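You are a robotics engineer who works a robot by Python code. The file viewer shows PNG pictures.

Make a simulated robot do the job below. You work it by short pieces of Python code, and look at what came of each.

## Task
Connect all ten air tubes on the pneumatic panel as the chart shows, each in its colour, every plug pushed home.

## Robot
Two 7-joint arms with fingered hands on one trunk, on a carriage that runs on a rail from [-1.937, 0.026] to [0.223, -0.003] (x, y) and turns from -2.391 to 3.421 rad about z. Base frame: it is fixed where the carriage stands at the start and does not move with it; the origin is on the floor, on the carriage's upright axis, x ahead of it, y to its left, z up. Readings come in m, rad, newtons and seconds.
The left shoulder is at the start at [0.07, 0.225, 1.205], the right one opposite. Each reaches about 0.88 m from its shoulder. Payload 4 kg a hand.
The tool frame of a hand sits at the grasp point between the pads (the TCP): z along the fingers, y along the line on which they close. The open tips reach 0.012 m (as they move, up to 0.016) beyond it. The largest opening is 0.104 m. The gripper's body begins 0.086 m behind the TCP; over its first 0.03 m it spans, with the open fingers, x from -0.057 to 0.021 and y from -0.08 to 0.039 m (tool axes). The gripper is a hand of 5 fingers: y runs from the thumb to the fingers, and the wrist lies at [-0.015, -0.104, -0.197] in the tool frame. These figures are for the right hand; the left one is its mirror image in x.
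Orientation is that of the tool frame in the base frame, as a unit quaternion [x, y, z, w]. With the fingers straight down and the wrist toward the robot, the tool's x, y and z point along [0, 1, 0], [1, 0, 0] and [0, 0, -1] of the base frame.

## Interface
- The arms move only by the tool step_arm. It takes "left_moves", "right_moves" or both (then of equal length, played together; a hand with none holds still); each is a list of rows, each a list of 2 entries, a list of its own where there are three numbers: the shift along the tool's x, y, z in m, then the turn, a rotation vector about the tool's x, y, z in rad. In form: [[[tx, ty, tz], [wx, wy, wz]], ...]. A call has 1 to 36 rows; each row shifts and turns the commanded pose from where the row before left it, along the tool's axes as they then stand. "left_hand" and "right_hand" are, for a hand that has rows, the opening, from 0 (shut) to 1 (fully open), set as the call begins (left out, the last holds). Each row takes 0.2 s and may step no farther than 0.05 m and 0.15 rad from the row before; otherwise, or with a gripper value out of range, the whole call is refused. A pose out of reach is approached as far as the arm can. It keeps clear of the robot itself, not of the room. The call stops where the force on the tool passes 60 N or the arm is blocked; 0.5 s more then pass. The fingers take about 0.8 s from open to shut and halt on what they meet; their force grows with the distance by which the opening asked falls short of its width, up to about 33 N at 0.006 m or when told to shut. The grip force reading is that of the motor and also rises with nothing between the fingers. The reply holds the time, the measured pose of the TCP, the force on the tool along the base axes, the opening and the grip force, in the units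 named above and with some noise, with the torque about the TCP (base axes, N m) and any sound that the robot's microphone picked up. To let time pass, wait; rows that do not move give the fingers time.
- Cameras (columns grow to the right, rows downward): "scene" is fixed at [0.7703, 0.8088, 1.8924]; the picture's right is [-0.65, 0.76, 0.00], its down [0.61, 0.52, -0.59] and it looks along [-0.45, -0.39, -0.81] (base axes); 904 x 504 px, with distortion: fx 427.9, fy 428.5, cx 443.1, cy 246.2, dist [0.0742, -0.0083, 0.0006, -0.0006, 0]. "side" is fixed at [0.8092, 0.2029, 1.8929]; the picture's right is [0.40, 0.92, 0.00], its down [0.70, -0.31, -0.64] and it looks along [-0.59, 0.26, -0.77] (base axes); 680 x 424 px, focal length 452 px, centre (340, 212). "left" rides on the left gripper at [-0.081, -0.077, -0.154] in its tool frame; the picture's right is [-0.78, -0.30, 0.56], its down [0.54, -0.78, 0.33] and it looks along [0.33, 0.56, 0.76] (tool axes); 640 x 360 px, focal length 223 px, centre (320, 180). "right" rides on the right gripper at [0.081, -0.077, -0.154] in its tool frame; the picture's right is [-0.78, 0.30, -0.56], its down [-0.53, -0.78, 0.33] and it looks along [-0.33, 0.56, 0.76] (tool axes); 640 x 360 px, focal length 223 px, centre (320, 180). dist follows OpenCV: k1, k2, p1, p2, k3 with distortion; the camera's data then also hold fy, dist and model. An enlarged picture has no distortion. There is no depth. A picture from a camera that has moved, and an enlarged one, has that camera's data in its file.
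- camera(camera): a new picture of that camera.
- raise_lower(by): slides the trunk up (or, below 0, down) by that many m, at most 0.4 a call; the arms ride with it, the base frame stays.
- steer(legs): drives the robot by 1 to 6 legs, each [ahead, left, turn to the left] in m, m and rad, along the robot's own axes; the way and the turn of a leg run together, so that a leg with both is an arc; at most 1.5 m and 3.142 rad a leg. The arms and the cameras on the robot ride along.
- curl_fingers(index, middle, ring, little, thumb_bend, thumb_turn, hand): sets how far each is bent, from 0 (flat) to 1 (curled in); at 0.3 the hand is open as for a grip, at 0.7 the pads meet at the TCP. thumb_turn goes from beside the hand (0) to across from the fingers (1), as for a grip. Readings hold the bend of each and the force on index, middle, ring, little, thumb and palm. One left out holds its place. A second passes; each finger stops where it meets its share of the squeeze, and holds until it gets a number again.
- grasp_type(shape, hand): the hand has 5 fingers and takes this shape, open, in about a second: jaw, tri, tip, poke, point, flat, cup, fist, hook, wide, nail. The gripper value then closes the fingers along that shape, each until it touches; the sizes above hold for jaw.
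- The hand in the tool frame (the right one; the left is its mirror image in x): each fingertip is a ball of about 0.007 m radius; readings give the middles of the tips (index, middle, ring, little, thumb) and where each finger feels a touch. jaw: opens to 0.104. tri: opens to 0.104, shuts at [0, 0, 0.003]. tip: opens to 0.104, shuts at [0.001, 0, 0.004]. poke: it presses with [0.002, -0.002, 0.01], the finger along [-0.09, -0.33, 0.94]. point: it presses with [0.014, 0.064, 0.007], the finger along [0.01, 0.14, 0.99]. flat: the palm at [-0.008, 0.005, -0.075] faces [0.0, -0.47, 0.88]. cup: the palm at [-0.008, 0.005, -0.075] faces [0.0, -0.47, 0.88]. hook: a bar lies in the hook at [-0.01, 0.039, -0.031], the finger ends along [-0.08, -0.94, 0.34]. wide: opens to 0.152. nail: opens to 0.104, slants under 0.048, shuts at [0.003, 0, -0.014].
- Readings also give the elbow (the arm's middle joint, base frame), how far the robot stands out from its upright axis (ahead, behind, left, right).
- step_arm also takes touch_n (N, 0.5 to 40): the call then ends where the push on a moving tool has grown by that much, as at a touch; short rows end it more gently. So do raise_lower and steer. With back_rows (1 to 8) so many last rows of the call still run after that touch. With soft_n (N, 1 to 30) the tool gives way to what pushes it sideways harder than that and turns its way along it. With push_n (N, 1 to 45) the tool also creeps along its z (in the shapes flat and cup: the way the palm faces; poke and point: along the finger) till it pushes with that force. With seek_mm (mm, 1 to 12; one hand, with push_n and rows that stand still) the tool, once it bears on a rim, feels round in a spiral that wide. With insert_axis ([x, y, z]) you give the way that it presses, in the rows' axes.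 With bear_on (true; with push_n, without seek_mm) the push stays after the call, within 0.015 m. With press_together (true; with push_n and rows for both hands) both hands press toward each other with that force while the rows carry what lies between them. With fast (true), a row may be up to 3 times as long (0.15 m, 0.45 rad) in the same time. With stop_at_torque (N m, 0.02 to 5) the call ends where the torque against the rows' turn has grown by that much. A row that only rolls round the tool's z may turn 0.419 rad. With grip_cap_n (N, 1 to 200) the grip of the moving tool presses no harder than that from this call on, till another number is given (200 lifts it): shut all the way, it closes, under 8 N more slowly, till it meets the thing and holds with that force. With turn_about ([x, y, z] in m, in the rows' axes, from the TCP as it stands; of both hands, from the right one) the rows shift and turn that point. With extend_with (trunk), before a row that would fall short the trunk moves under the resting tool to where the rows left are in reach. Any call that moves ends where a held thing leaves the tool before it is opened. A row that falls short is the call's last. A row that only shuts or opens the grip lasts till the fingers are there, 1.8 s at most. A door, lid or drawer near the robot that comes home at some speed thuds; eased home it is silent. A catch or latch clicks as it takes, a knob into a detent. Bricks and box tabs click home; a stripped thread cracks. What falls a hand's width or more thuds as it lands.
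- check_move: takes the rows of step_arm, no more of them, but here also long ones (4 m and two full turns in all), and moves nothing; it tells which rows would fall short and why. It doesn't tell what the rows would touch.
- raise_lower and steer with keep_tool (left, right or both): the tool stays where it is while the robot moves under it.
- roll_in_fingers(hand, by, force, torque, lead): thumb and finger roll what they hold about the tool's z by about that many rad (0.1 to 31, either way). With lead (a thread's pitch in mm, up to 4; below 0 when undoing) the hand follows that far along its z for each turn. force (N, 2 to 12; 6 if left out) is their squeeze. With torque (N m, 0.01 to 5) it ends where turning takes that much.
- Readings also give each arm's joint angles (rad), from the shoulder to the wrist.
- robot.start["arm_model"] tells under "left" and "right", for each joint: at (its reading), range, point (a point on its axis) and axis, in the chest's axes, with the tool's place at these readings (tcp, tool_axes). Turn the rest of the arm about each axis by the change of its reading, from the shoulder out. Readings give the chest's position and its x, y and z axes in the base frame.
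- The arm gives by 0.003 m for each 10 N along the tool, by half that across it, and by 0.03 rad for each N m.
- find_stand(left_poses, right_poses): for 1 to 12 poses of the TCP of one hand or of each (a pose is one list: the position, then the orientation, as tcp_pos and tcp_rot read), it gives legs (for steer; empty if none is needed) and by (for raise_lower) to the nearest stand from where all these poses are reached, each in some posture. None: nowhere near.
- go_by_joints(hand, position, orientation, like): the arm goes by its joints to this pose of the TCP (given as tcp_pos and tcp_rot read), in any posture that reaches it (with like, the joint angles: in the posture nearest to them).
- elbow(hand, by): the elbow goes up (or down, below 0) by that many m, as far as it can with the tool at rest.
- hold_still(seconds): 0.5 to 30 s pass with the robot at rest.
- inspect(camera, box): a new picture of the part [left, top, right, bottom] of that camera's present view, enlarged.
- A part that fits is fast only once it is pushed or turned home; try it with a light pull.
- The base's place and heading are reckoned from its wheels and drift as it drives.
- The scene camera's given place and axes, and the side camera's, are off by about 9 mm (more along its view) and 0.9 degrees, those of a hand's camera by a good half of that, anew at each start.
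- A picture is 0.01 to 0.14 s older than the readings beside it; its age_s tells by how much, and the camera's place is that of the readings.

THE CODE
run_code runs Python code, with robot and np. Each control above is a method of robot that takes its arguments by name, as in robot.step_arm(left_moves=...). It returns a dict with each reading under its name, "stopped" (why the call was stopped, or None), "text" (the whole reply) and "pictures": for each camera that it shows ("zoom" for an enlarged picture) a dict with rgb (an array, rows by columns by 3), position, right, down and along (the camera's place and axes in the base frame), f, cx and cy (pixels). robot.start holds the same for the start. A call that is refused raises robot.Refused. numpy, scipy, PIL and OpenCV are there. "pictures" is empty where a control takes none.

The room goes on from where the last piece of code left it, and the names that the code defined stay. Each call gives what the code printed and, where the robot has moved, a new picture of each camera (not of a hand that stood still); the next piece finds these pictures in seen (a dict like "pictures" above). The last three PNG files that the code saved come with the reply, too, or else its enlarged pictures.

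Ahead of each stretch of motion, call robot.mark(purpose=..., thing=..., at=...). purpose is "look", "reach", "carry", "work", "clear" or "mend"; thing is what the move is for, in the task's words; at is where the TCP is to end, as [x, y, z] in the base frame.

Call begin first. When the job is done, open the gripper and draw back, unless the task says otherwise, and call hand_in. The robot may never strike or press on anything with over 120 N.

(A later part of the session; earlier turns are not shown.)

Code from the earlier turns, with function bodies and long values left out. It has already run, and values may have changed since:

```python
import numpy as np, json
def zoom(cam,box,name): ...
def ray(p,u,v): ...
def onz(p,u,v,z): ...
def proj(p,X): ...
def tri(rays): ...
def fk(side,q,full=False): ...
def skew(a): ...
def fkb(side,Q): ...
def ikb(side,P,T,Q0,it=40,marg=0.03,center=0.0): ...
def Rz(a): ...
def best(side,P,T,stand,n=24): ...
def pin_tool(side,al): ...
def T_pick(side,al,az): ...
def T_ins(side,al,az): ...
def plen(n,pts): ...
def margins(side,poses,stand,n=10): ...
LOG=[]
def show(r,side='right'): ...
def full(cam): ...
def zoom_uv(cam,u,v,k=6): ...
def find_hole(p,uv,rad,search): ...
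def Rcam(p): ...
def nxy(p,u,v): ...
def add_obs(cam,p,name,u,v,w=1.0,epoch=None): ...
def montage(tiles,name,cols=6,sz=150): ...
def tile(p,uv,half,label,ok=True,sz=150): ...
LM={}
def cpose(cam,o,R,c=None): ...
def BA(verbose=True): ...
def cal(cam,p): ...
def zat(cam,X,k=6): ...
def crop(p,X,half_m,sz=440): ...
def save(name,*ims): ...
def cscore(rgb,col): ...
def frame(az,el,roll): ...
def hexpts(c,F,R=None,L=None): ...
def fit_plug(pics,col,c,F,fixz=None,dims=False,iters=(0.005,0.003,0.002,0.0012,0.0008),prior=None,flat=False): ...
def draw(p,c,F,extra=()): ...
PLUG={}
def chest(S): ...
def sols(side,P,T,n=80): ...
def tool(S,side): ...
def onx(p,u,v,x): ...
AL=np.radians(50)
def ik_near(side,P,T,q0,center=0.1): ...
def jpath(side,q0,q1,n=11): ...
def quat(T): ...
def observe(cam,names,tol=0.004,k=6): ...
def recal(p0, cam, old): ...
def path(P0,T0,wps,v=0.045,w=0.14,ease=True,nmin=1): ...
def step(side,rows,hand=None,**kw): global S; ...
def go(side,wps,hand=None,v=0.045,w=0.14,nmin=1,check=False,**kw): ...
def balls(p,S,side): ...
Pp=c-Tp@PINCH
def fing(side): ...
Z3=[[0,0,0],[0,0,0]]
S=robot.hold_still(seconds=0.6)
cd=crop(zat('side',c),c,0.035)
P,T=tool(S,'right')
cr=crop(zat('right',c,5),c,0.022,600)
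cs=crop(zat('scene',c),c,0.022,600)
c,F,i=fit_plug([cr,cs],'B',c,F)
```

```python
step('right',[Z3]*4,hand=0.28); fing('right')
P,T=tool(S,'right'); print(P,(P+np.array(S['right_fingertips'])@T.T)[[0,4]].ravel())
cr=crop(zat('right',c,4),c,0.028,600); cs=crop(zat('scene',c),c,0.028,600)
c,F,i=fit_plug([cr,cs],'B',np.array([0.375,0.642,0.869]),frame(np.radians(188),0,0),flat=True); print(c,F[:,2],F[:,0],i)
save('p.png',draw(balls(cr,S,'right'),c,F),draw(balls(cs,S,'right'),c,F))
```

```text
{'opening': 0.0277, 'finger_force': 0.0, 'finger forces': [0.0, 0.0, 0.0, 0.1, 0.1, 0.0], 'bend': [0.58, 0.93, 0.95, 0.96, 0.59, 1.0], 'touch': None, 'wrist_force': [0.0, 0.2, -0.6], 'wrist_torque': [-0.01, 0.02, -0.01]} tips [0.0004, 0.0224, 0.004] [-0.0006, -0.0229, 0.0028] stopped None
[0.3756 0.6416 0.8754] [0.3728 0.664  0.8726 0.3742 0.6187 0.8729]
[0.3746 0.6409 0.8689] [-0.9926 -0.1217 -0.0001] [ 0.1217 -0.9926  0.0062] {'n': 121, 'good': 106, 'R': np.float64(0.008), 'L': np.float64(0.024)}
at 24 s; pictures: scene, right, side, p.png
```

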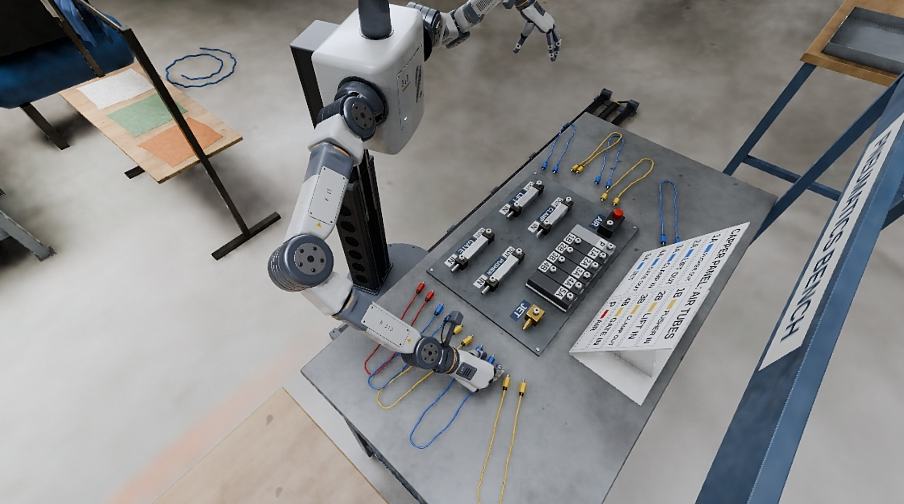

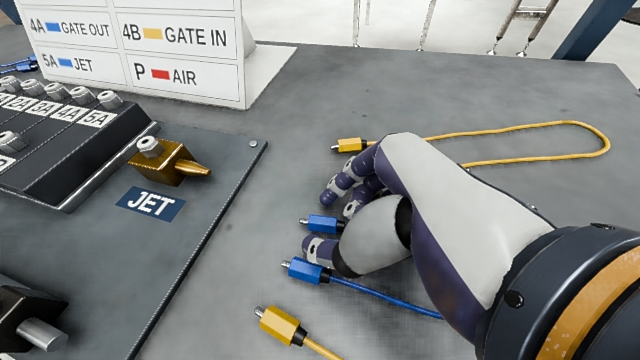

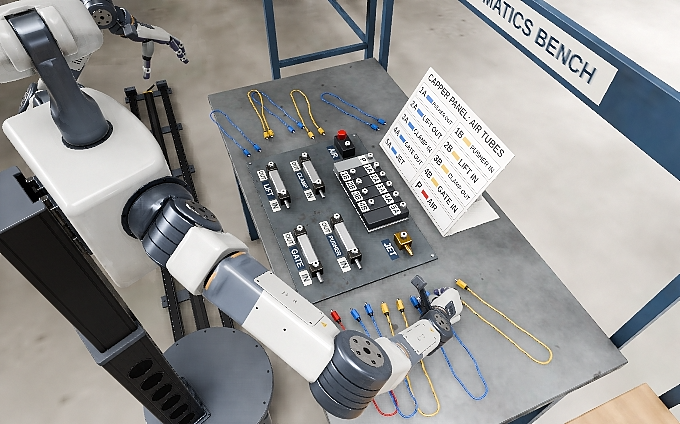

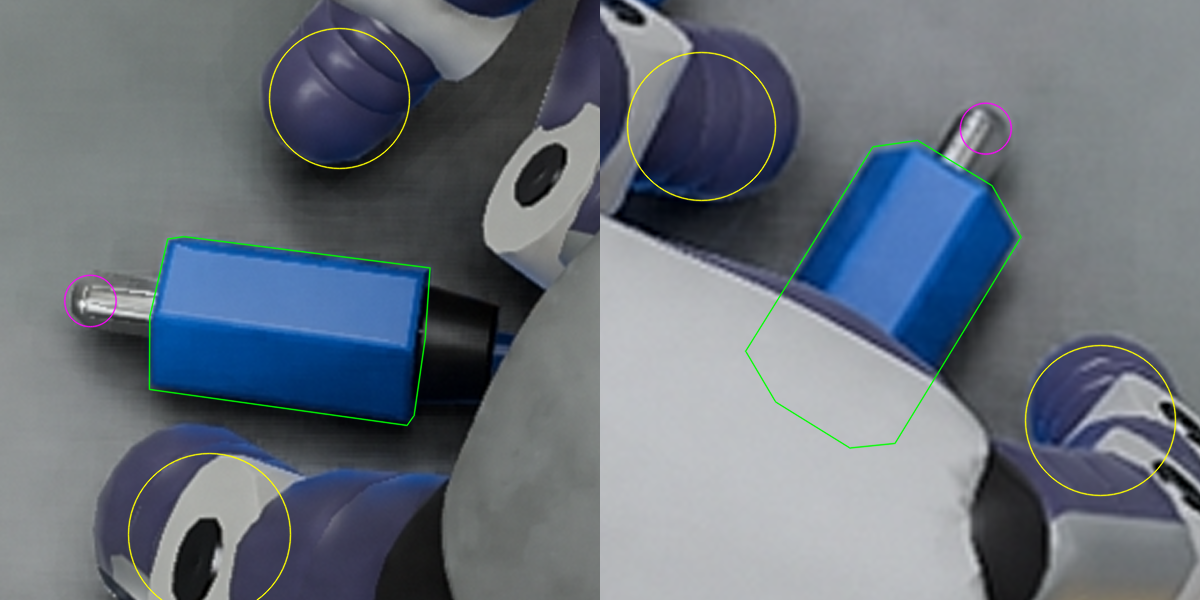

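```python
az=np.arctan2(F[1,2],F[0,2]); Tp=T_pick('right',AL,az); PINCH=np.array([0.0,-0.001,0.005])
Pp=c-Tp@PINCH; Pp[2]=0.8728
go('right',[(Pp,Tp)],nmin=2); fing('right'); print(S['right_tcp_pos'])
dn=(Tp.T@[0,0,-1.]).tolist()
step('right',[Z3]*8,hand=0.0,grip_cap_n=5,push_n=3,insert_axis=dn); fing('right'); print(S['t'],S['text'].split('\n')[-1])
P,T=tool(S,'right'); print(P,(P+np.array(S['right_fingertips'])@T.T)[[0,4]].ravel())
cr=crop(zat('right',c,4),c,0.028,600); cs=crop(zat('scene',c),c,0.028,600)
c,F,i=fit_plug([cr,cs],'B',c,F,prior=(0.003,0.1)); print(c,F[:,2],F[:,0],i)
save('p.png',draw(balls(cr,S,'right'),c,F),draw(balls(cs,S,'right'),c,F))
```

```text
go 2 rows; stopped None err mm [ 0.2  0.8 -1.3] deg [-0.2  0.5 -0.5] F [0.4, -1.7, 2.2] open 0.0277 q [ 0.73  1.32 -1.46  1.3   0.03  0.39  2.17]
{'opening': 0.0277, 'finger_force': 0.1, 'finger forces': [2.2, 0.1, 0.1, 0.1, 1.0, 0.0], 'bend': [0.58, 0.93, 0.95, 0.96, 0.59, 1.0], 'touch': [[-0.0051, 0.0233, 0.0108], None, None, None, [-0.0051, -0.0253, 0.0117]], 'wrist_force': [0.4, -1.7, 2.2], 'wrist_torque': [0.01, 0.02, 0.0]} tips [-0.0002, 0.02, 0.0042] [0.0012, -0.023, 0.0029] stopped None
[0.3779, 0.643, 0.8715]
{'opening': 0.0085, 'finger_force': 4.7, 'finger forces': [5.6, 0.0, 0.0, 0.0, 5.8, 0.1], 'bend': [0.66, 0.99, 1.0, 1.0, 0.66, 1.0], 'touch': [[-0.0016, 0.0066, 0.0062], None, None, None, [-0.0007, -0.0092, 0.0064]], 'wrist_force': [-0.5, 0.5, 3.3], 'wrist_torque': [0.01, 0.03, 0.0]} tips [0.0018, 0.0109, 0.0044] [0.0014, -0.0134, 0.0026] stopped None
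26.8 chest axes: [[-0.355, 0.9349, 0.0002], [-0.9349, -0.355, -0.0003], [-0.0002, -0.0003, 1.0]]
[0.3781 0.6429 0.8714] [0.3727 0.6532 0.8692 0.3769 0.6293 0.8704]
[0.3751 0.6416 0.8695] [-0.9742 -0.2133 -0.0737] [ 0.2106 -0.9766  0.0428] {'n': 83, 'good': 43, 'R': np.float64(0.008), 'L': np.float64(0.024)}
at 27 s; pictures: scene, right, side, p.png
```

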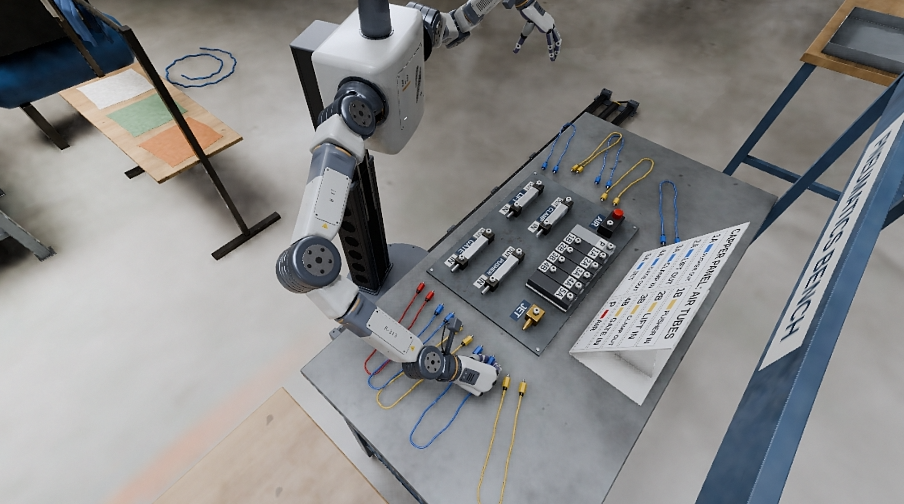

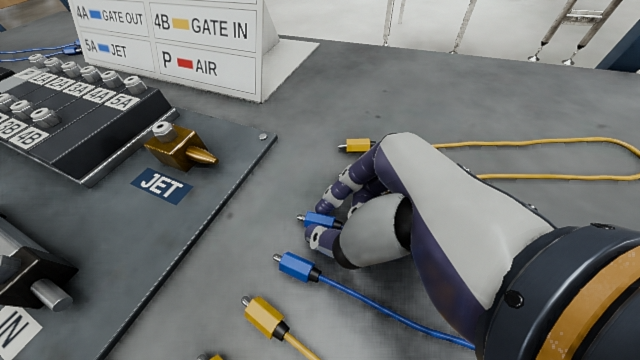

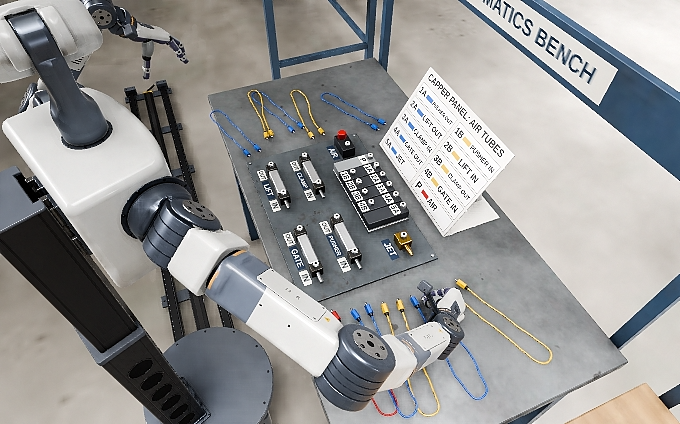

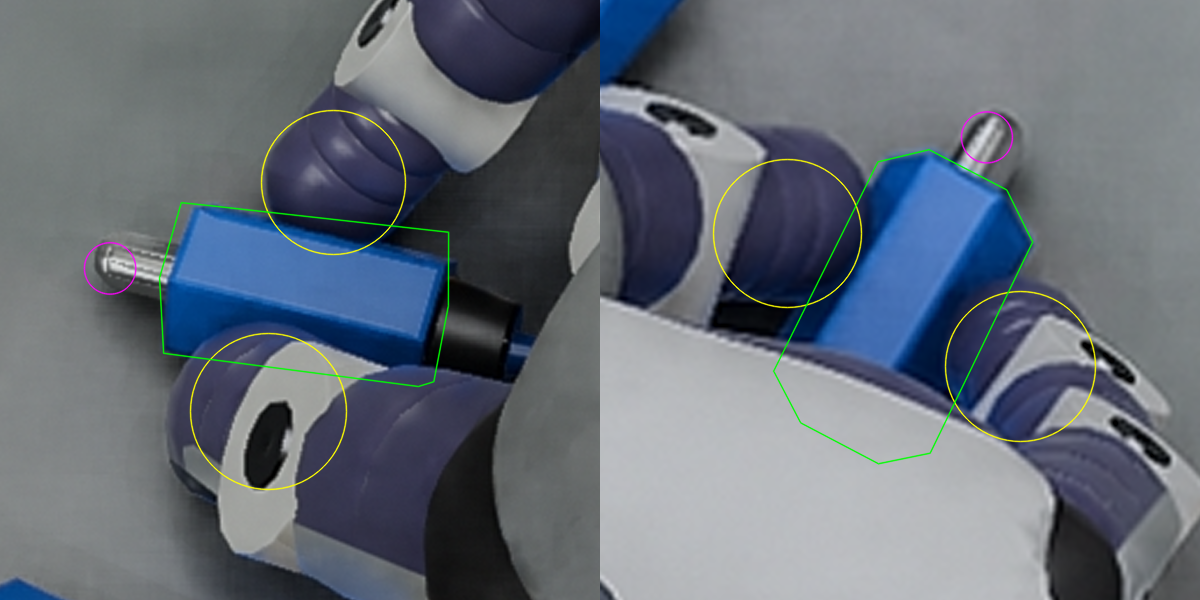

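```python
robot.mark(purpose='carry',thing='blue plug to port 5A',at=(LM['A5']+[0,0,0.015]).round(3).tolist())
P,T=tool(S,'right'); ct=T.T@(c-P); Ft=T.T@frame(az,0,0)
go('right',[(P+[0,0,0.035],T)],v=0.009); fing('right')
P,T=tool(S,'right'); c=P+T@ct; F=T@Ft
cr=crop(zat('right',c,4),c,0.028,600); cs=crop(zat('scene',c),c,0.028,600)
c,F,i=fit_plug([cr,cs],'B',c,F,prior=(0.003,0.1)); print(T.T@(c-P),T.T@F[:,2],i)
save('p.png',draw(balls(cr,S,'right'),c,F),draw(balls(cs,S,'right'),c,F))
```

```text
go 5 rows; stopped stopped in row 4 (right hand): the held thing left the tool; the commanded pose is now the measured one err mm [ -0.5  -0.6 -18.7] deg [ 0.  -0.2  0. ] F [0.0, 0.6, 0.4] open 0.0 q [ 0.77  1.36 -1.48  1.35 -0.01  0.37  2.23]
{'opening': 0.0, 'finger_force': 3.0, 'finger forces': [0.0, 0.0, 0.1, 0.0, 0.0, 0.0], 'bend': [0.7, 0.93, 0.95, 0.96, 0.7, 1.0], 'touch': None, 'wrist_force': [0.0, 0.6, 0.4], 'wrist_torque': [0.02, -0.02, 0.0]} tips [0.0018, 0.0039, 0.0042] [-0.0002, -0.0075, 0.0032] stopped stopped in row 4 (right hand): the held thing left the tool; the commanded pose is now the measured one
[-0.0006 -0.0025 -0.0027] [ 0.8048 -0.0093  0.5935] {'n': 9, 'good': 7, 'R': np.float64(0.008), 'L': np.float64(0.024)}
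at 28 s; pictures: scene, right, side, p.png
```

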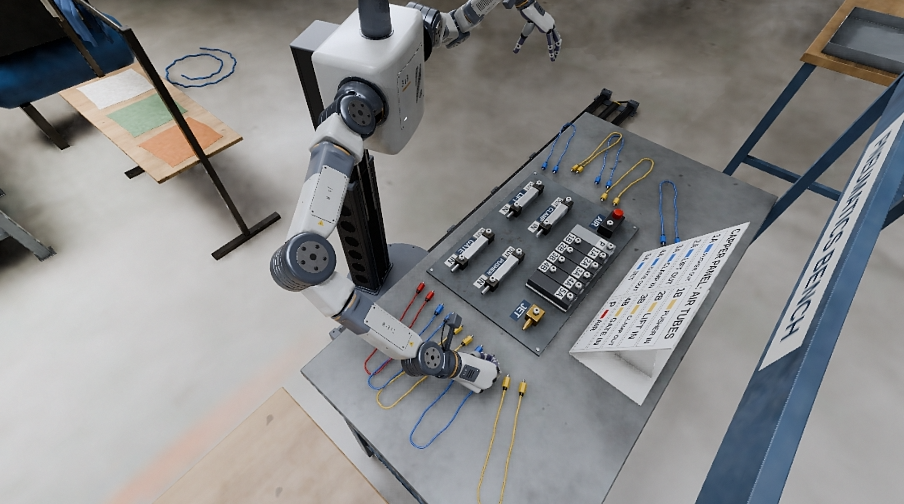

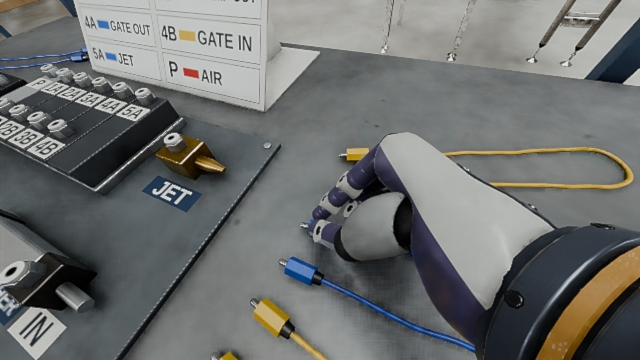

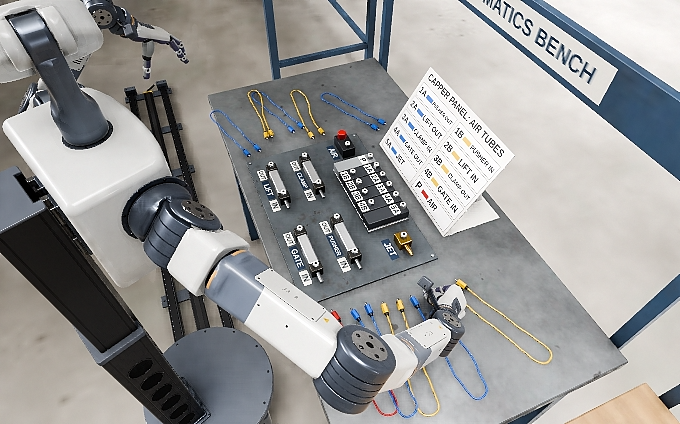

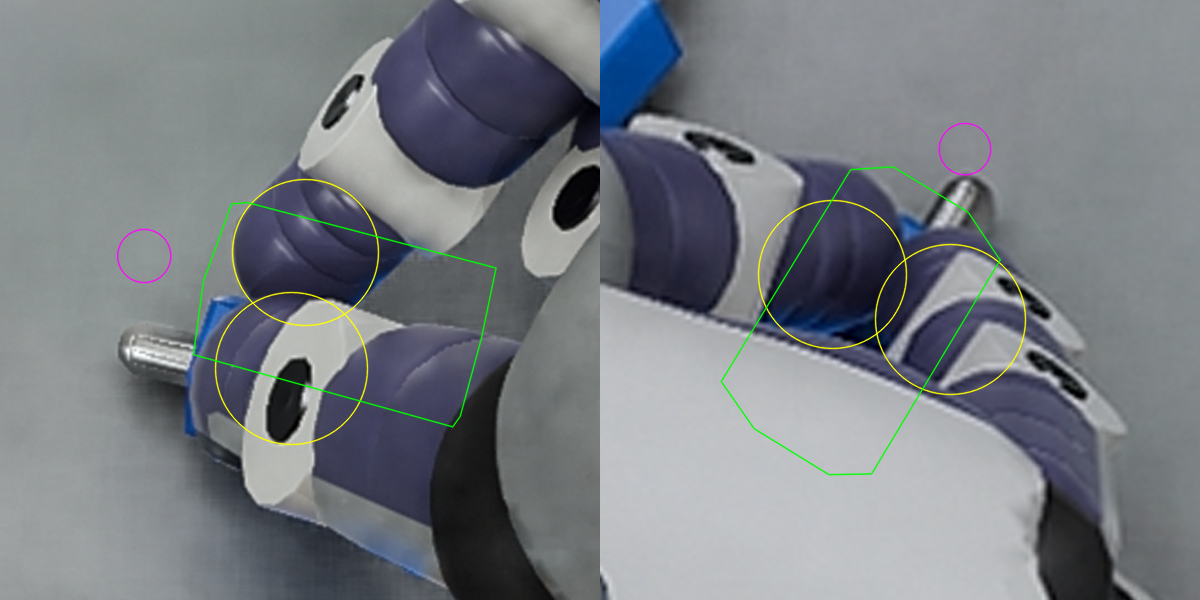

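```python
robot.mark(purpose='mend',thing='blue plug, grip anew with the nails',at=[0.372,0.641,0.86])
AL=np.radians(62); Tp=T_pick('right',AL,np.radians(188))
go('right',[(np.array([0.376,0.642,0.905]),Tp)],hand=0.28,v=0.02)
S=robot.grasp_type(shape='nail',hand='right'); fing('right'); print(S['right_fingertips'])
step('right',[Z3]*6,hand=0.27); fing('right'); print(S['right_fingertips'])
P,T=tool(S,'right'); X=P+T@[0,0,-0.01]
cr=crop(zat('right',X,3),X,0.04,600); cs=crop(zat('scene',X),X,0.04,600)
c,F,i=fit_plug([cr,cs],'B',np.array([0.375,0.642,0.869]),frame(np.radians(188),0,0),flat=True); print(c,F[:,2],F[:,0],i)
save('p.png',draw(balls(cr,S,'right'),c,F),draw(balls(cs,S,'right'),c,F))
```

```text
go 3 rows; stopped None err mm [ 1.5 -1.4  0.5] deg [-0.  -0.2 -0.1] F [0.6, 0.1, -1.6] open 0.0272 q [ 1.25  1.41 -1.93  1.52 -0.71  0.19  2.84]
{'opening': 0.1028, 'finger_force': 0.0, 'finger forces': [0.0, 0.1, 0.0, 0.0, 0.0, 0.0], 'bend': [0.31, 0.93, 0.95, 0.96, 0.33, 0.97], 'touch': None, 'wrist_force': [0.0, -0.6, -0.1], 'wrist_torque': [0.0, -0.03, 0.01]} tips [0.0019, 0.0562, 0.0026] [-0.0006, -0.0594, 0.0026] stopped None
[[0.0019, 0.0562, 0.0026], [-0.0086, -0.0042, -0.0478], [-0.0251, -0.0071, -0.056], [-0.0354, -0.0079, -0.0619], [-0.0006, -0.0594, 0.0026]]
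{'opening': 0.0281, 'finger_force': 0.1, 'finger forces': [0.0, 0.0, 0.1, 0.0, 0.0, 0.0], 'bend': [0.71, 0.93, 0.95, 0.96, 0.5, 1.0], 'touch': None, 'wrist_force': [-0.4, 1.4, 0.0], 'wrist_torque': [0.03, 0.02, 0.01]} tips [0.0023, 0.0211, -0.014] [0.0017, -0.022, -0.0144] stopped None
[[0.0023, 0.0211, -0.014], [-0.0086, -0.0042, -0.0478], [-0.0258, -0.0074, -0.0561], [-0.0354, -0.0079, -0.0619], [0.0017, -0.022, -0.0144]]
[0.3745 0.6399 0.8674] [-0.9914 -0.1308 -0.    ] [ 0.1308 -0.9914 -0.0002] {'n': 40, 'good': 37, 'R': np.float64(0.008), 'L': np.float64(0.024)}
at 33 s; pictures: scene, right, side, p.png
```

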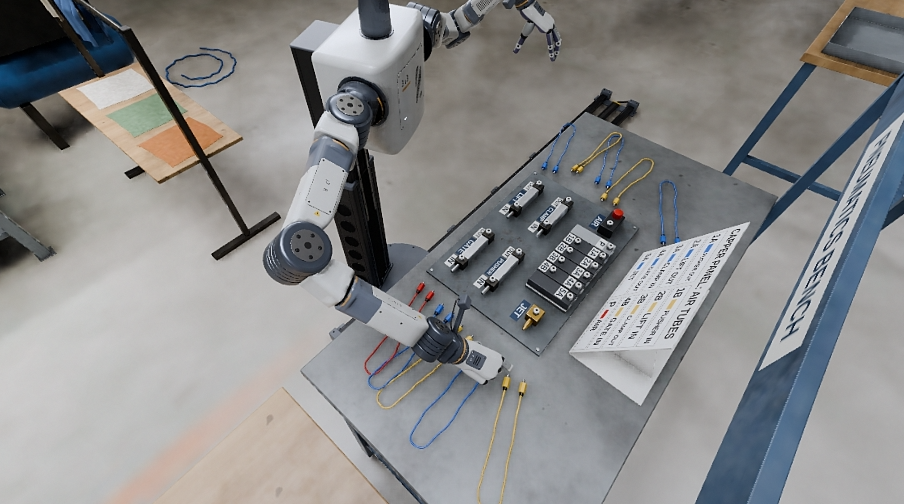

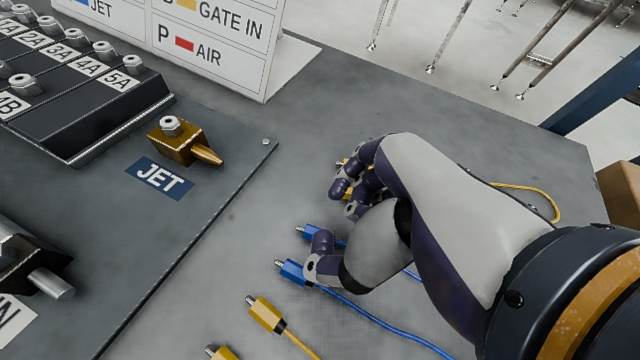

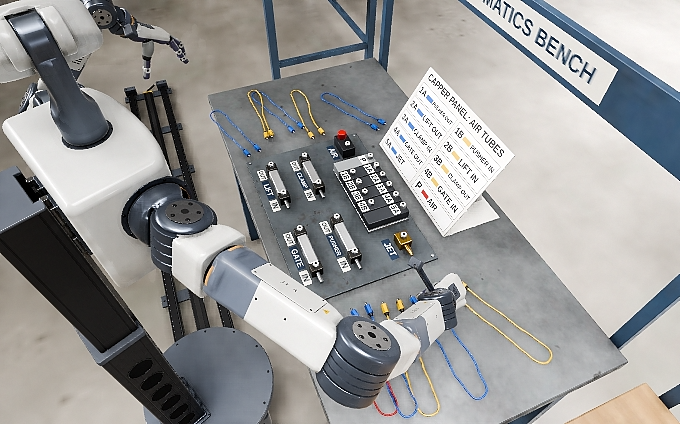

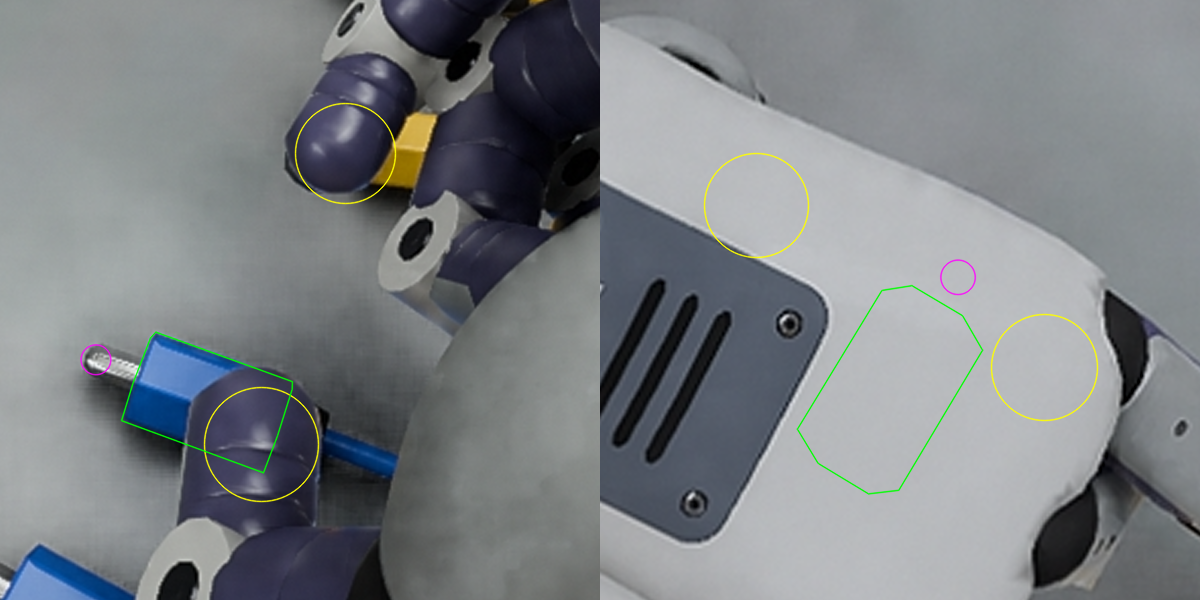

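```python
cd=crop(zat('side',X),X,0.06,600); cr=crop(zat('right',X,2),X,0.06,600)
save('p.png',balls(cd,S,'right'),balls(cr,S,'right'))
print(S['text'])
def onx2(p,u,v,x):
    o,d=ray(p,u,v); o=T.T@(o-P); d=T.T@d; return o+d*(x-o[0])/d[0]
```

```text
t: 33.2
left_tcp_pos: [-0.3997, 0.1986, 1.1817]
left_tcp_rot: [-0.18, 0.984, 0.001, 0.001]
left_wrist_force: [0.1, 0.4, -0.6]
left_mean force: [0.0, -0.06, 0.03]
left_wrist_torque: [0.03, -0.06, -0.03]
left_opening: 0.1036
left_finger_force: 0.0
left_shape: jaw
left_bend: [0.3, 0.3, 0.3, 0.3, 0.3, 0.97]
left_finger forces: [0.0, 0.0, 0.0, 0.0, 0.0, 0.1]
left_fingertips: [[-0.0069, 0.0582, 0.0031], [0.0108, 0.0599, 0.0039], [0.0281, 0.0601, -0.0001], [0.0426, 0.0568, -0.019], [0.0001, -0.0595, 0.0032]]
left_joint angles: [-0.119, 1.065, 0.787, 2.332, 1.279, -1.784, 0.372]
left_elbow: [-0.3942, -0.1277, 1.1498]
right_tcp_pos: [0.3772, 0.6405, 0.9055]
right_tcp_rot: [-0.068, 0.968, -0.018, -0.24]
right_wrist_force: [-0.4, 1.4, 0.0]
right_mean force: [0.02, 0.18, 0.0]
right_wrist_torque: [0.03, 0.02, 0.01]
right_opening: 0.0281
right_finger_force: 0.1
right_shape: nail
right_bend: [0.71, 0.93, 0.95, 0.96, 0.5, 1.0]
right_finger forces: [0.0, 0.0, 0.1, 0.0, 0.0, 0.0]
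right_fingertips: [[0.0023, 0.0211, -0.014], [-0.0086, -0.0042, -0.0478], [-0.0258, -0.0074, -0.0561], [-0.0354, -0.0079, -0.0619], [0.0017, -0.022, -0.0144]]
right_joint angles: [1.248, 1.414, -1.927, 1.522, -0.709, 0.19, 2.84]
right_elbow: [0.5976, 0.3224, 1.2719]
right joints allow a turn about the tool's z of: [0.0, 0.0]
trunk travel left (down, up): [-0.798, 0.142]
robot x, y, heading: [0.1238, -0.0022, 1.932]
stands out: [0.955, 0.235, 2.167, 0.622]
chest position: [0.1231, -0.0021, 1.3031]
chest axes: [[-0.3549, 0.9349, 0.0], [-0.9349, -0.3549, 0.0], [0.0, 0.0, 1.0]]
at 33 s; pictures: p.png
```

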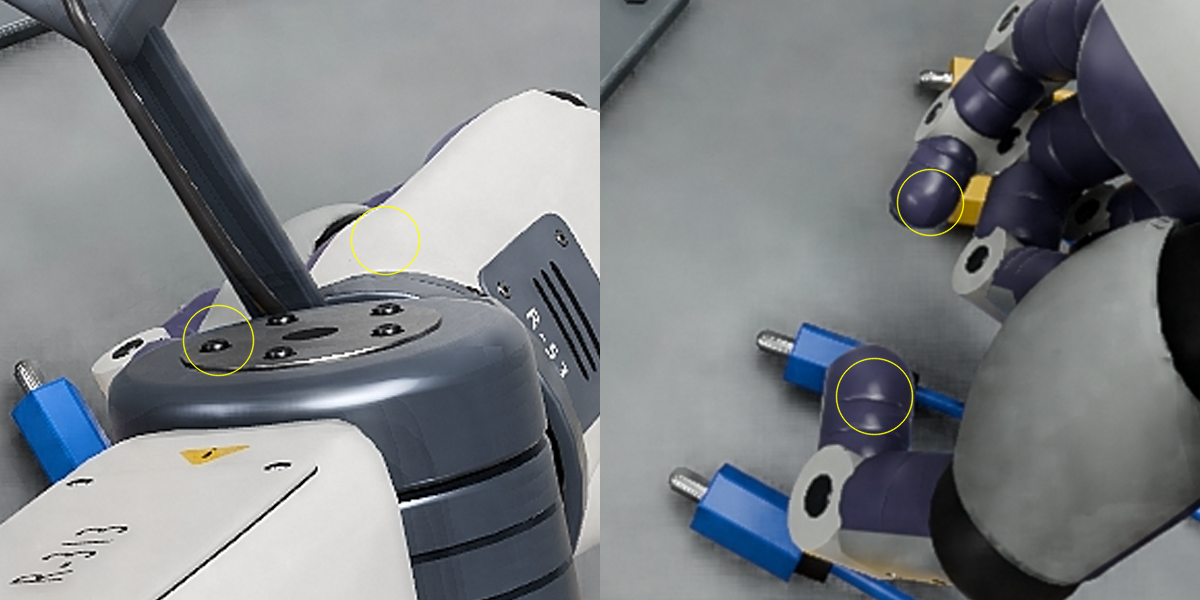

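```python
for nm,u,v,x in [('thumbIP',218,495,0.011),('idxDIP',333,115,0.009),('idxPIP',404,25,0.011),('midDIP',377,262,-0.001),('midPIP',410,140,-0.002)]: print(nm,onx2(cr,u,v,x))
# current pose of the neighbour plug
c_n,F_n,i=fit_plug([crop(zat('right',PLUG['B2a'][0],3),PLUG['B2a'][0],0.03)],'B',PLUG['B2a'][0]+[0,0,.002],PLUG['B2a'][1],flat=True,fixz=0.8675); print(c_n,F_n[:,2],i)
```

```text
thumbIP [ 0.011  -0.0443 -0.0227]
idxDIP [ 0.009   0.0397 -0.0153]
idxPIP [ 0.011   0.0531 -0.0359]
midDIP [-0.001   0.0038 -0.0311]
midPIP [-0.002   0.0342 -0.0297]
[0.3736 0.6    0.8675] [-0.9999 -0.0137 -0.0009] {'n': 63, 'good': 53, 'R': np.float64(0.008), 'L': np.float64(0.024)}
at 33 s; pictures: 212_zoom.png
```

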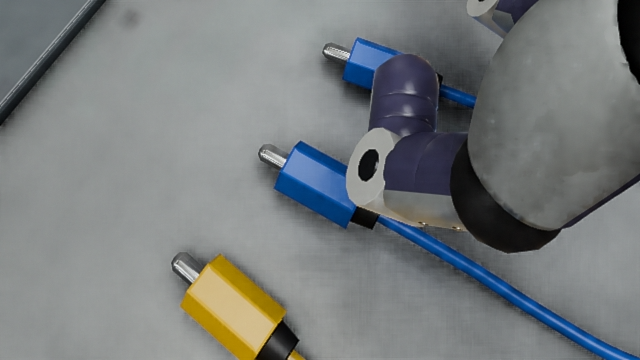

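```python
def scan(side,P,T,q0,n=14,d=0.18):
    C,Rc=chest(S); Pc=Rc.T@(P-C); Tc=Rc.T@T; out=[]
    Q,err,pts=ikb(side,Pc,Tc,np.array([q0],float),it=60,marg=-1); q00=Q[0]
    for sg in (-1,1):
        q=q00.copy(); prev=None; L=[]
        for k in range(n):
            p,R,pts,axs=fkb(side,q[None]); J=np.concatenate([np.cross(axs[0],p[0]-pts[0]),0.25*axs[0]],1).T
            nv=np.linalg.svd(J)[2][-1]
            if prev is None: nv=nv*sg*np.sign(nv[2])
            elif nv@prev<0: nv=-nv
            prev=nv; q=ikb(side,Pc,Tc,(q+nv*d*2)[None],it=15,marg=-1)[0][0]; L.append((q.copy(),Rc@fkb(side,q[None])[2][0,3]+C))
        out=L[::-1] if sg<0 else out+[(q00,Rc@fkb(side,q00[None])[2][0,3]+C)]+L
    for q,e in out: print('  ',np.round(q,2),np.round(e,2))
AL=np.radians(66); PINCH=np.array([0.002,0,-0.014])
Tp=T_pick('right',AL,np.radians(198)); Pp=np.array([0.377,0.640,0.870])-Tp@PINCH
print('pick');scan('right',Pp,Tp,S['right_joint angles'],7)
for h in (70,110):
    Ti=T_ins('right',AL,np.radians(h)); print('ins',h); scan('right',LM['A5']+[0,0,0.015]-Ti@PINCH,Ti,[1.05,0.94,-1.5,1.57,0.87,-0.2,-0.68],5)
print(go('right',[(Pp+[0,0,0.02],Tp),(Pp,Tp)],check=True))
```

```text
pick
   [ 1.73  1.01 -2.93  1.36  1.13  0.44  1.25] [0.51 0.42 1.31]
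   [ 1.67  1.1  -2.75  1.36  0.89  0.36  1.39] [0.53 0.4  1.3 ]
   [ 1.59  1.17 -2.59  1.36  0.64  0.31  1.56] [0.55 0.39 1.29]
   [ 1.5   1.21 -2.43  1.36  0.4   0.28  1.74] [0.56 0.38 1.28]
   [ 1.4   1.25 -2.27  1.36  0.16  0.26  1.92] [0.56 0.37 1.27]
   [ 1.28  1.27 -2.11  1.36 -0.07  0.26  2.1 ] [0.57 0.36 1.26]
   [ 1.15  1.29 -1.92  1.36 -0.29  0.27  2.27] [0.57 0.35 1.25]
   [ 0.99  1.3  -1.72  1.36 -0.49  0.29  2.43] [0.58 0.34 1.24]
   [ 0.83  1.3  -1.5   1.36 -0.67  0.31  2.56] [0.58 0.33 1.23]
   [ 0.65  1.3  -1.26  1.36 -0.84  0.35  2.68] [0.58 0.32 1.22]
   [ 0.47  1.27 -1.02  1.36 -1.    0.39  2.77] [0.59 0.31 1.2 ]
   [ 0.3   1.23 -0.77  1.36 -1.16  0.46  2.86] [0.59 0.3  1.19]
   [ 0.16  1.16 -0.52  1.36 -1.33  0.55  2.92] [0.58 0.29 1.16]
   [ 0.06  1.05 -0.28  1.36 -1.5   0.67  2.95] [0.57 0.27 1.13]
   [ 0.01  0.91 -0.06  1.36 -1.67  0.82  2.95] [0.55 0.26 1.09]
ins 70
   [ 1.23  0.72 -1.94  1.61 -0.3  -0.97  0.73] [0.42 0.45 1.21]
   [ 1.05  0.75 -1.68  1.61 -0.33 -0.93  0.56] [0.43 0.43 1.17]
   [ 0.87  0.75 -1.43  1.61 -0.35 -0.88  0.39] [0.44 0.41 1.14]
   [ 0.7   0.71 -1.17  1.61 -0.36 -0.83  0.22] [0.44 0.38 1.1 ]
   [ 0.54  0.64 -0.93  1.61 -0.37 -0.78  0.02] [0.43 0.36 1.07]
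   [ 0.41  0.54 -0.71  1.61 -0.35 -0.73 -0.19] [0.41 0.33 1.04]
   [ 0.31  0.41 -0.51  1.61 -0.31 -0.67 -0.43] [0.39 0.3  1.01]
   [ 0.25  0.27 -0.33  1.61 -0.26 -0.63 -0.69] [0.35 0.27 0.99]
   [ 0.21  0.13 -0.17  1.61 -0.18 -0.59 -0.96] [0.31 0.24 0.98]
   [ 0.2  -0.01 -0.02  1.61 -0.08 -0.57 -1.23] [0.27 0.22 0.97]
   [ 0.2  -0.16  0.13  1.61  0.02 -0.57 -1.51] [0.23 0.21 0.98]
ins 110
   [ 1.57  0.71 -2.53  1.44  1.69  0.62 -1.27] [0.41 0.47 1.29]
   [ 1.45  0.81 -2.28  1.44  1.54  0.47 -1.28] [0.44 0.45 1.26]
   [ 1.31  0.88 -2.04  1.44  1.38  0.35 -1.25] [0.46 0.44 1.23]
   [ 1.17  0.91 -1.82  1.44  1.19  0.26 -1.16] [0.48 0.43 1.21]
   [ 1.06  0.92 -1.65  1.44  0.96  0.19 -1.  ] [0.48 0.41 1.19]
   [ 0.98  0.92 -1.53  1.44  0.71  0.16 -0.8 ] [0.48 0.41 1.18]
   [ 0.92  0.92 -1.44  1.44  0.45  0.13 -0.58] [0.49 0.4  1.17]
   [ 0.87  0.91 -1.36  1.44  0.19  0.12 -0.35] [0.49 0.4  1.16]
   [ 0.83  0.91 -1.3   1.44 -0.07  0.12 -0.12] [0.49 0.39 1.15]
   [ 0.78  0.9  -1.23  1.44 -0.34  0.13  0.11] [0.49 0.39 1.15]
   [ 0.73  0.89 -1.15  1.44 -0.6   0.15  0.34] [0.49 0.38 1.14]
every row is in reach
right fingertips at the last pose, as now bent (base frame): [[0.37, 0.66, 0.87], [0.4, 0.644, 0.896], [0.418, 0.647, 0.897], [0.43, 0.649, 0.898], [0.383, 0.62, 0.871]]
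at 33 s; pictures: scene, side
```

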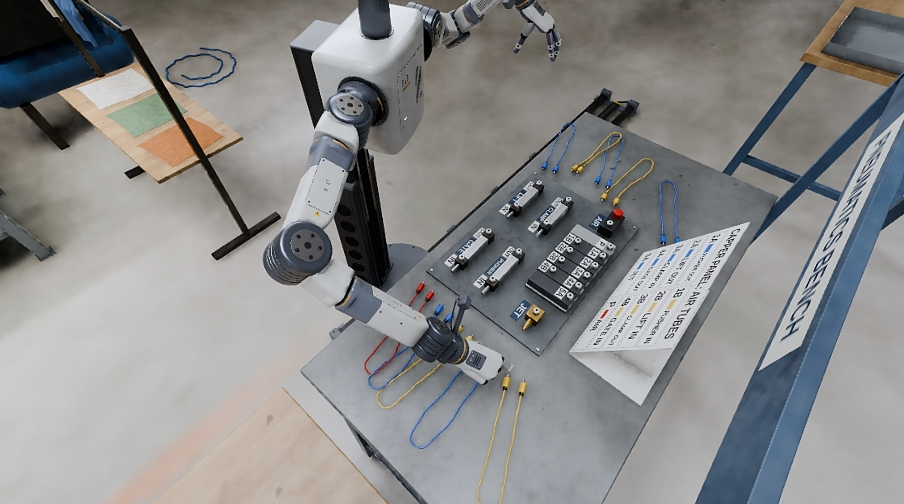

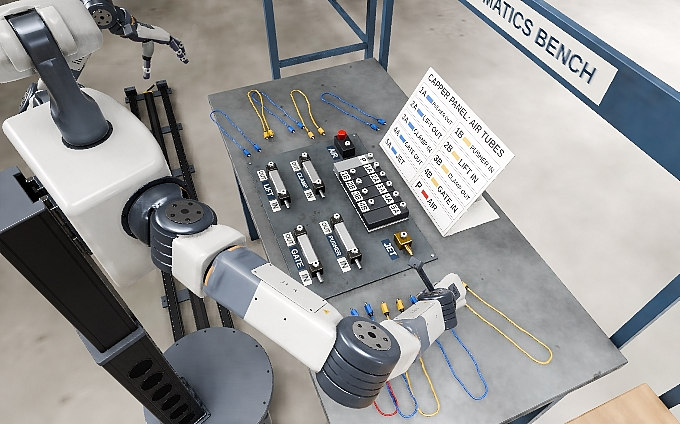

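```python
Pp=np.array([0.376,0.640,0.870])-Tp@PINCH
go('right',[(Pp+[0,0,0.025],Tp),(Pp+[0,0,0.012],Tp)],v=0.015)
go('right',[(Pp+[0,0,-0.003],Tp)],v=0.004,touch_n=2.5); fing('right')
P,T=tool(S,'right'); print(P,(P+np.array(S['right_fingertips'])@T.T)[[0,4]].ravel(),[None if t is None else np.round(P+T@t,4) for t in S.get('right_touch',[])])
cr=crop(zat('right',c,2.5),c,0.045,600); cd=crop(zat('side',c),c,0.045,600)
c,F,i=fit_plug([cr],'B',c,F,flat=True,fixz=0.869); print(c,F[:,2],i,T.T@(c-P))
save('p.png',draw(balls(cr,S,'right'),c,F),cd)
```

```text
go 4 rows; stopped None err mm [-0.9 -0.8  0.3] deg [ 0.2 -0.  -0.1] F [-0.1, 0.2, 0.5] open 0.0281 q [ 1.05  1.33 -1.76  1.4  -0.54  0.28  2.49]
go 5 rows; stopped stopped in row 4 (right hand): the force on the tool changed by as much as was asked; the commanded pose now lies on the row's line, as far along as the tool got err mm [0.1 1.  8.5] deg [ 0.  -0.  -0.1] F [-0.4, -0.2, 0.7] open 0.0281 q [ 1.02  1.32 -1.74  1.38 -0.52  0.28  2.46]
{'opening': 0.0281, 'finger_force': 0.1, 'finger forces': [0.0, 0.0, 0.0, 0.1, 0.4, 0.0], 'bend': [0.71, 0.93, 0.95, 0.96, 0.5, 1.0], 'touch': [None, None, None, None, [-0.003, -0.0445, -0.0114]], 'wrist_force': [-0.4, -0.2, 0.7], 'wrist_torque': [-0.04, 0.0, 0.0]} tips [0.0023, 0.0211, -0.014] [0.0017, -0.022, -0.0144] stopped stopped in row 4 (right hand): the force on the tool changed by as much as was asked; the commanded pose now lies on the row's line, as far along as the tool got
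[0.3724 0.6398 0.8619] [0.3693 0.661  0.8756 0.3832 0.6202 0.8757] [None, None, None, None, array([0.3931, 0.5997, 0.8711])]
[0.3748 0.6399 0.869 ] [-0.9889 -0.1487 -0.    ] {'n': 73, 'good': 52, 'R': np.float64(0.008), 'L': np.float64(0.024)} [ 0.0008 -0.0006 -0.0074]
at 36 s; pictures: scene, right, side, p.png
```

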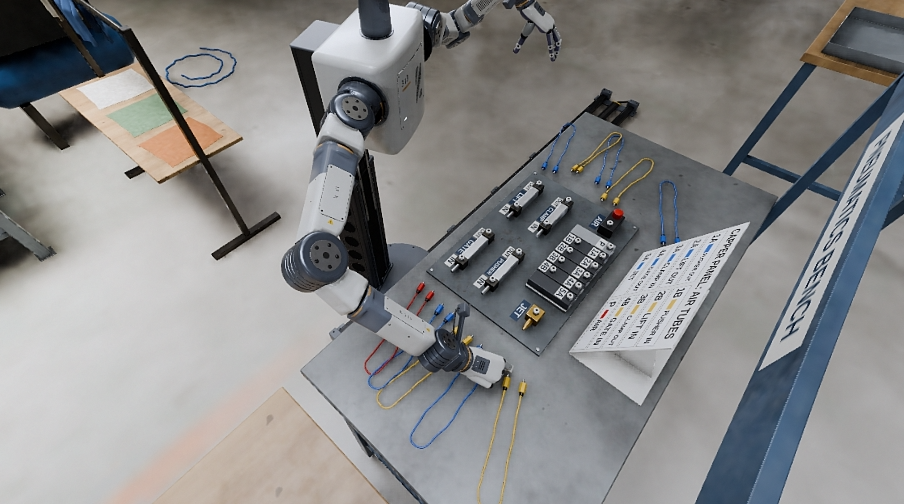

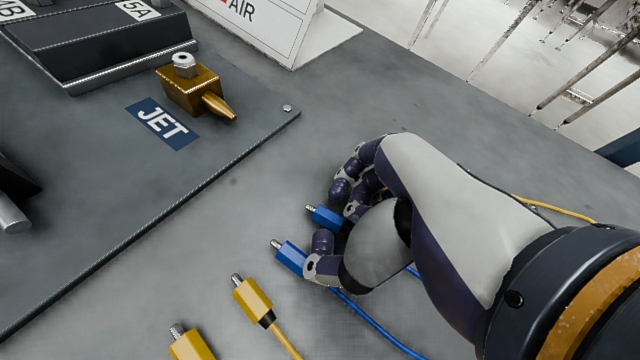

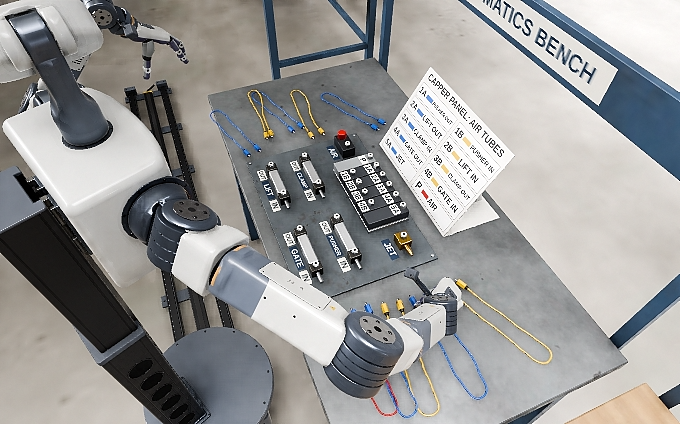

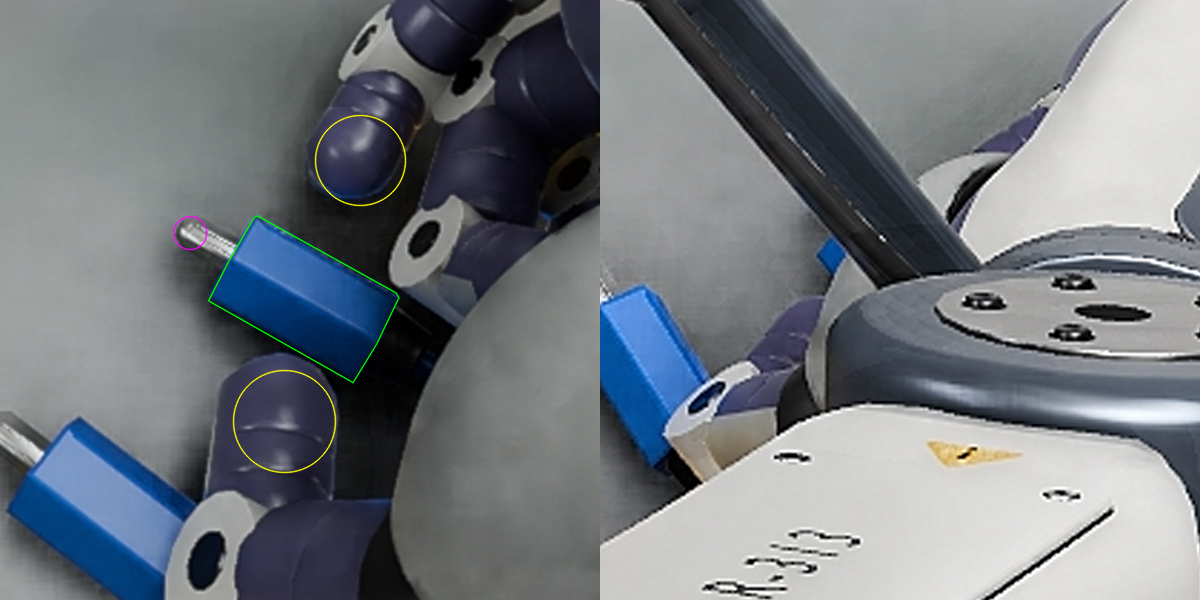

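```python
dn=(T.T@[0,0,-1.])
step('right',[[[0,0.002,0],[0,0,0]],Z3,Z3],hand=0.22); fing('right')
step('right',[Z3]*8,push_n=4,insert_axis=dn.tolist()); fing('right')
P,T=tool(S,'right'); print(P,(P+np.array(S['right_fingertips'])@T.T)[[0,4]].ravel(),[None if t is None else np.round(P+T@t,4) for t in S.get('right_touch',[])])
cr=crop(zat('right',c,2.5),c,0.045,600); cd=crop(zat('side',c),c,0.045,600)
c,F,i=fit_plug([cr],'B',c,F,flat=True,fixz=0.869); print(c,F[:,2],i,T.T@(c-P))
save('p.png',draw(balls(cr,S,'right'),c,F),cd)
```

```text
{'opening': 0.024, 'finger_force': 0.0, 'finger forces': [0.1, 0.0, 0.1, 0.0, 0.1, 0.0], 'bend': [0.72, 0.94, 0.95, 0.97, 0.5, 1.0], 'touch': None, 'wrist_force': [-0.4, 0.3, -0.3], 'wrist_torque': [0.02, -0.02, 0.01]} tips [0.0019, 0.0193, -0.0145] [0.0023, -0.0187, -0.015] stopped None
{'opening': 0.0234, 'finger_force': 0.0, 'finger forces': [0.0, 0.0, 0.1, 0.0, 4.1, 0.0], 'bend': [0.71, 0.93, 0.95, 0.96, 0.5, 1.0], 'touch': [None, None, None, None, [-0.001, -0.0428, -0.0118]], 'wrist_force': [0.8, 0.3, 4.4], 'wrist_torque': [-0.18, -0.05, 0.03]} tips [0.0028, 0.0183, -0.0131] [0.0027, -0.0191, -0.0148] stopped None
[0.3731 0.642  0.8607] [0.3701 0.6603 0.8737 0.3823 0.625  0.8754] [None, None, None, None, array([0.3916, 0.603 , 0.8712])]
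[0.3745 0.6395 0.869 ] [-0.9885 -0.1512  0.0001] {'n': 63, 'good': 47, 'R': np.float64(0.008), 'L': np.float64(0.024)} [ 0.0028 -0.0028 -0.0078]
at 39 s; pictures: scene, right, side, p.png
```

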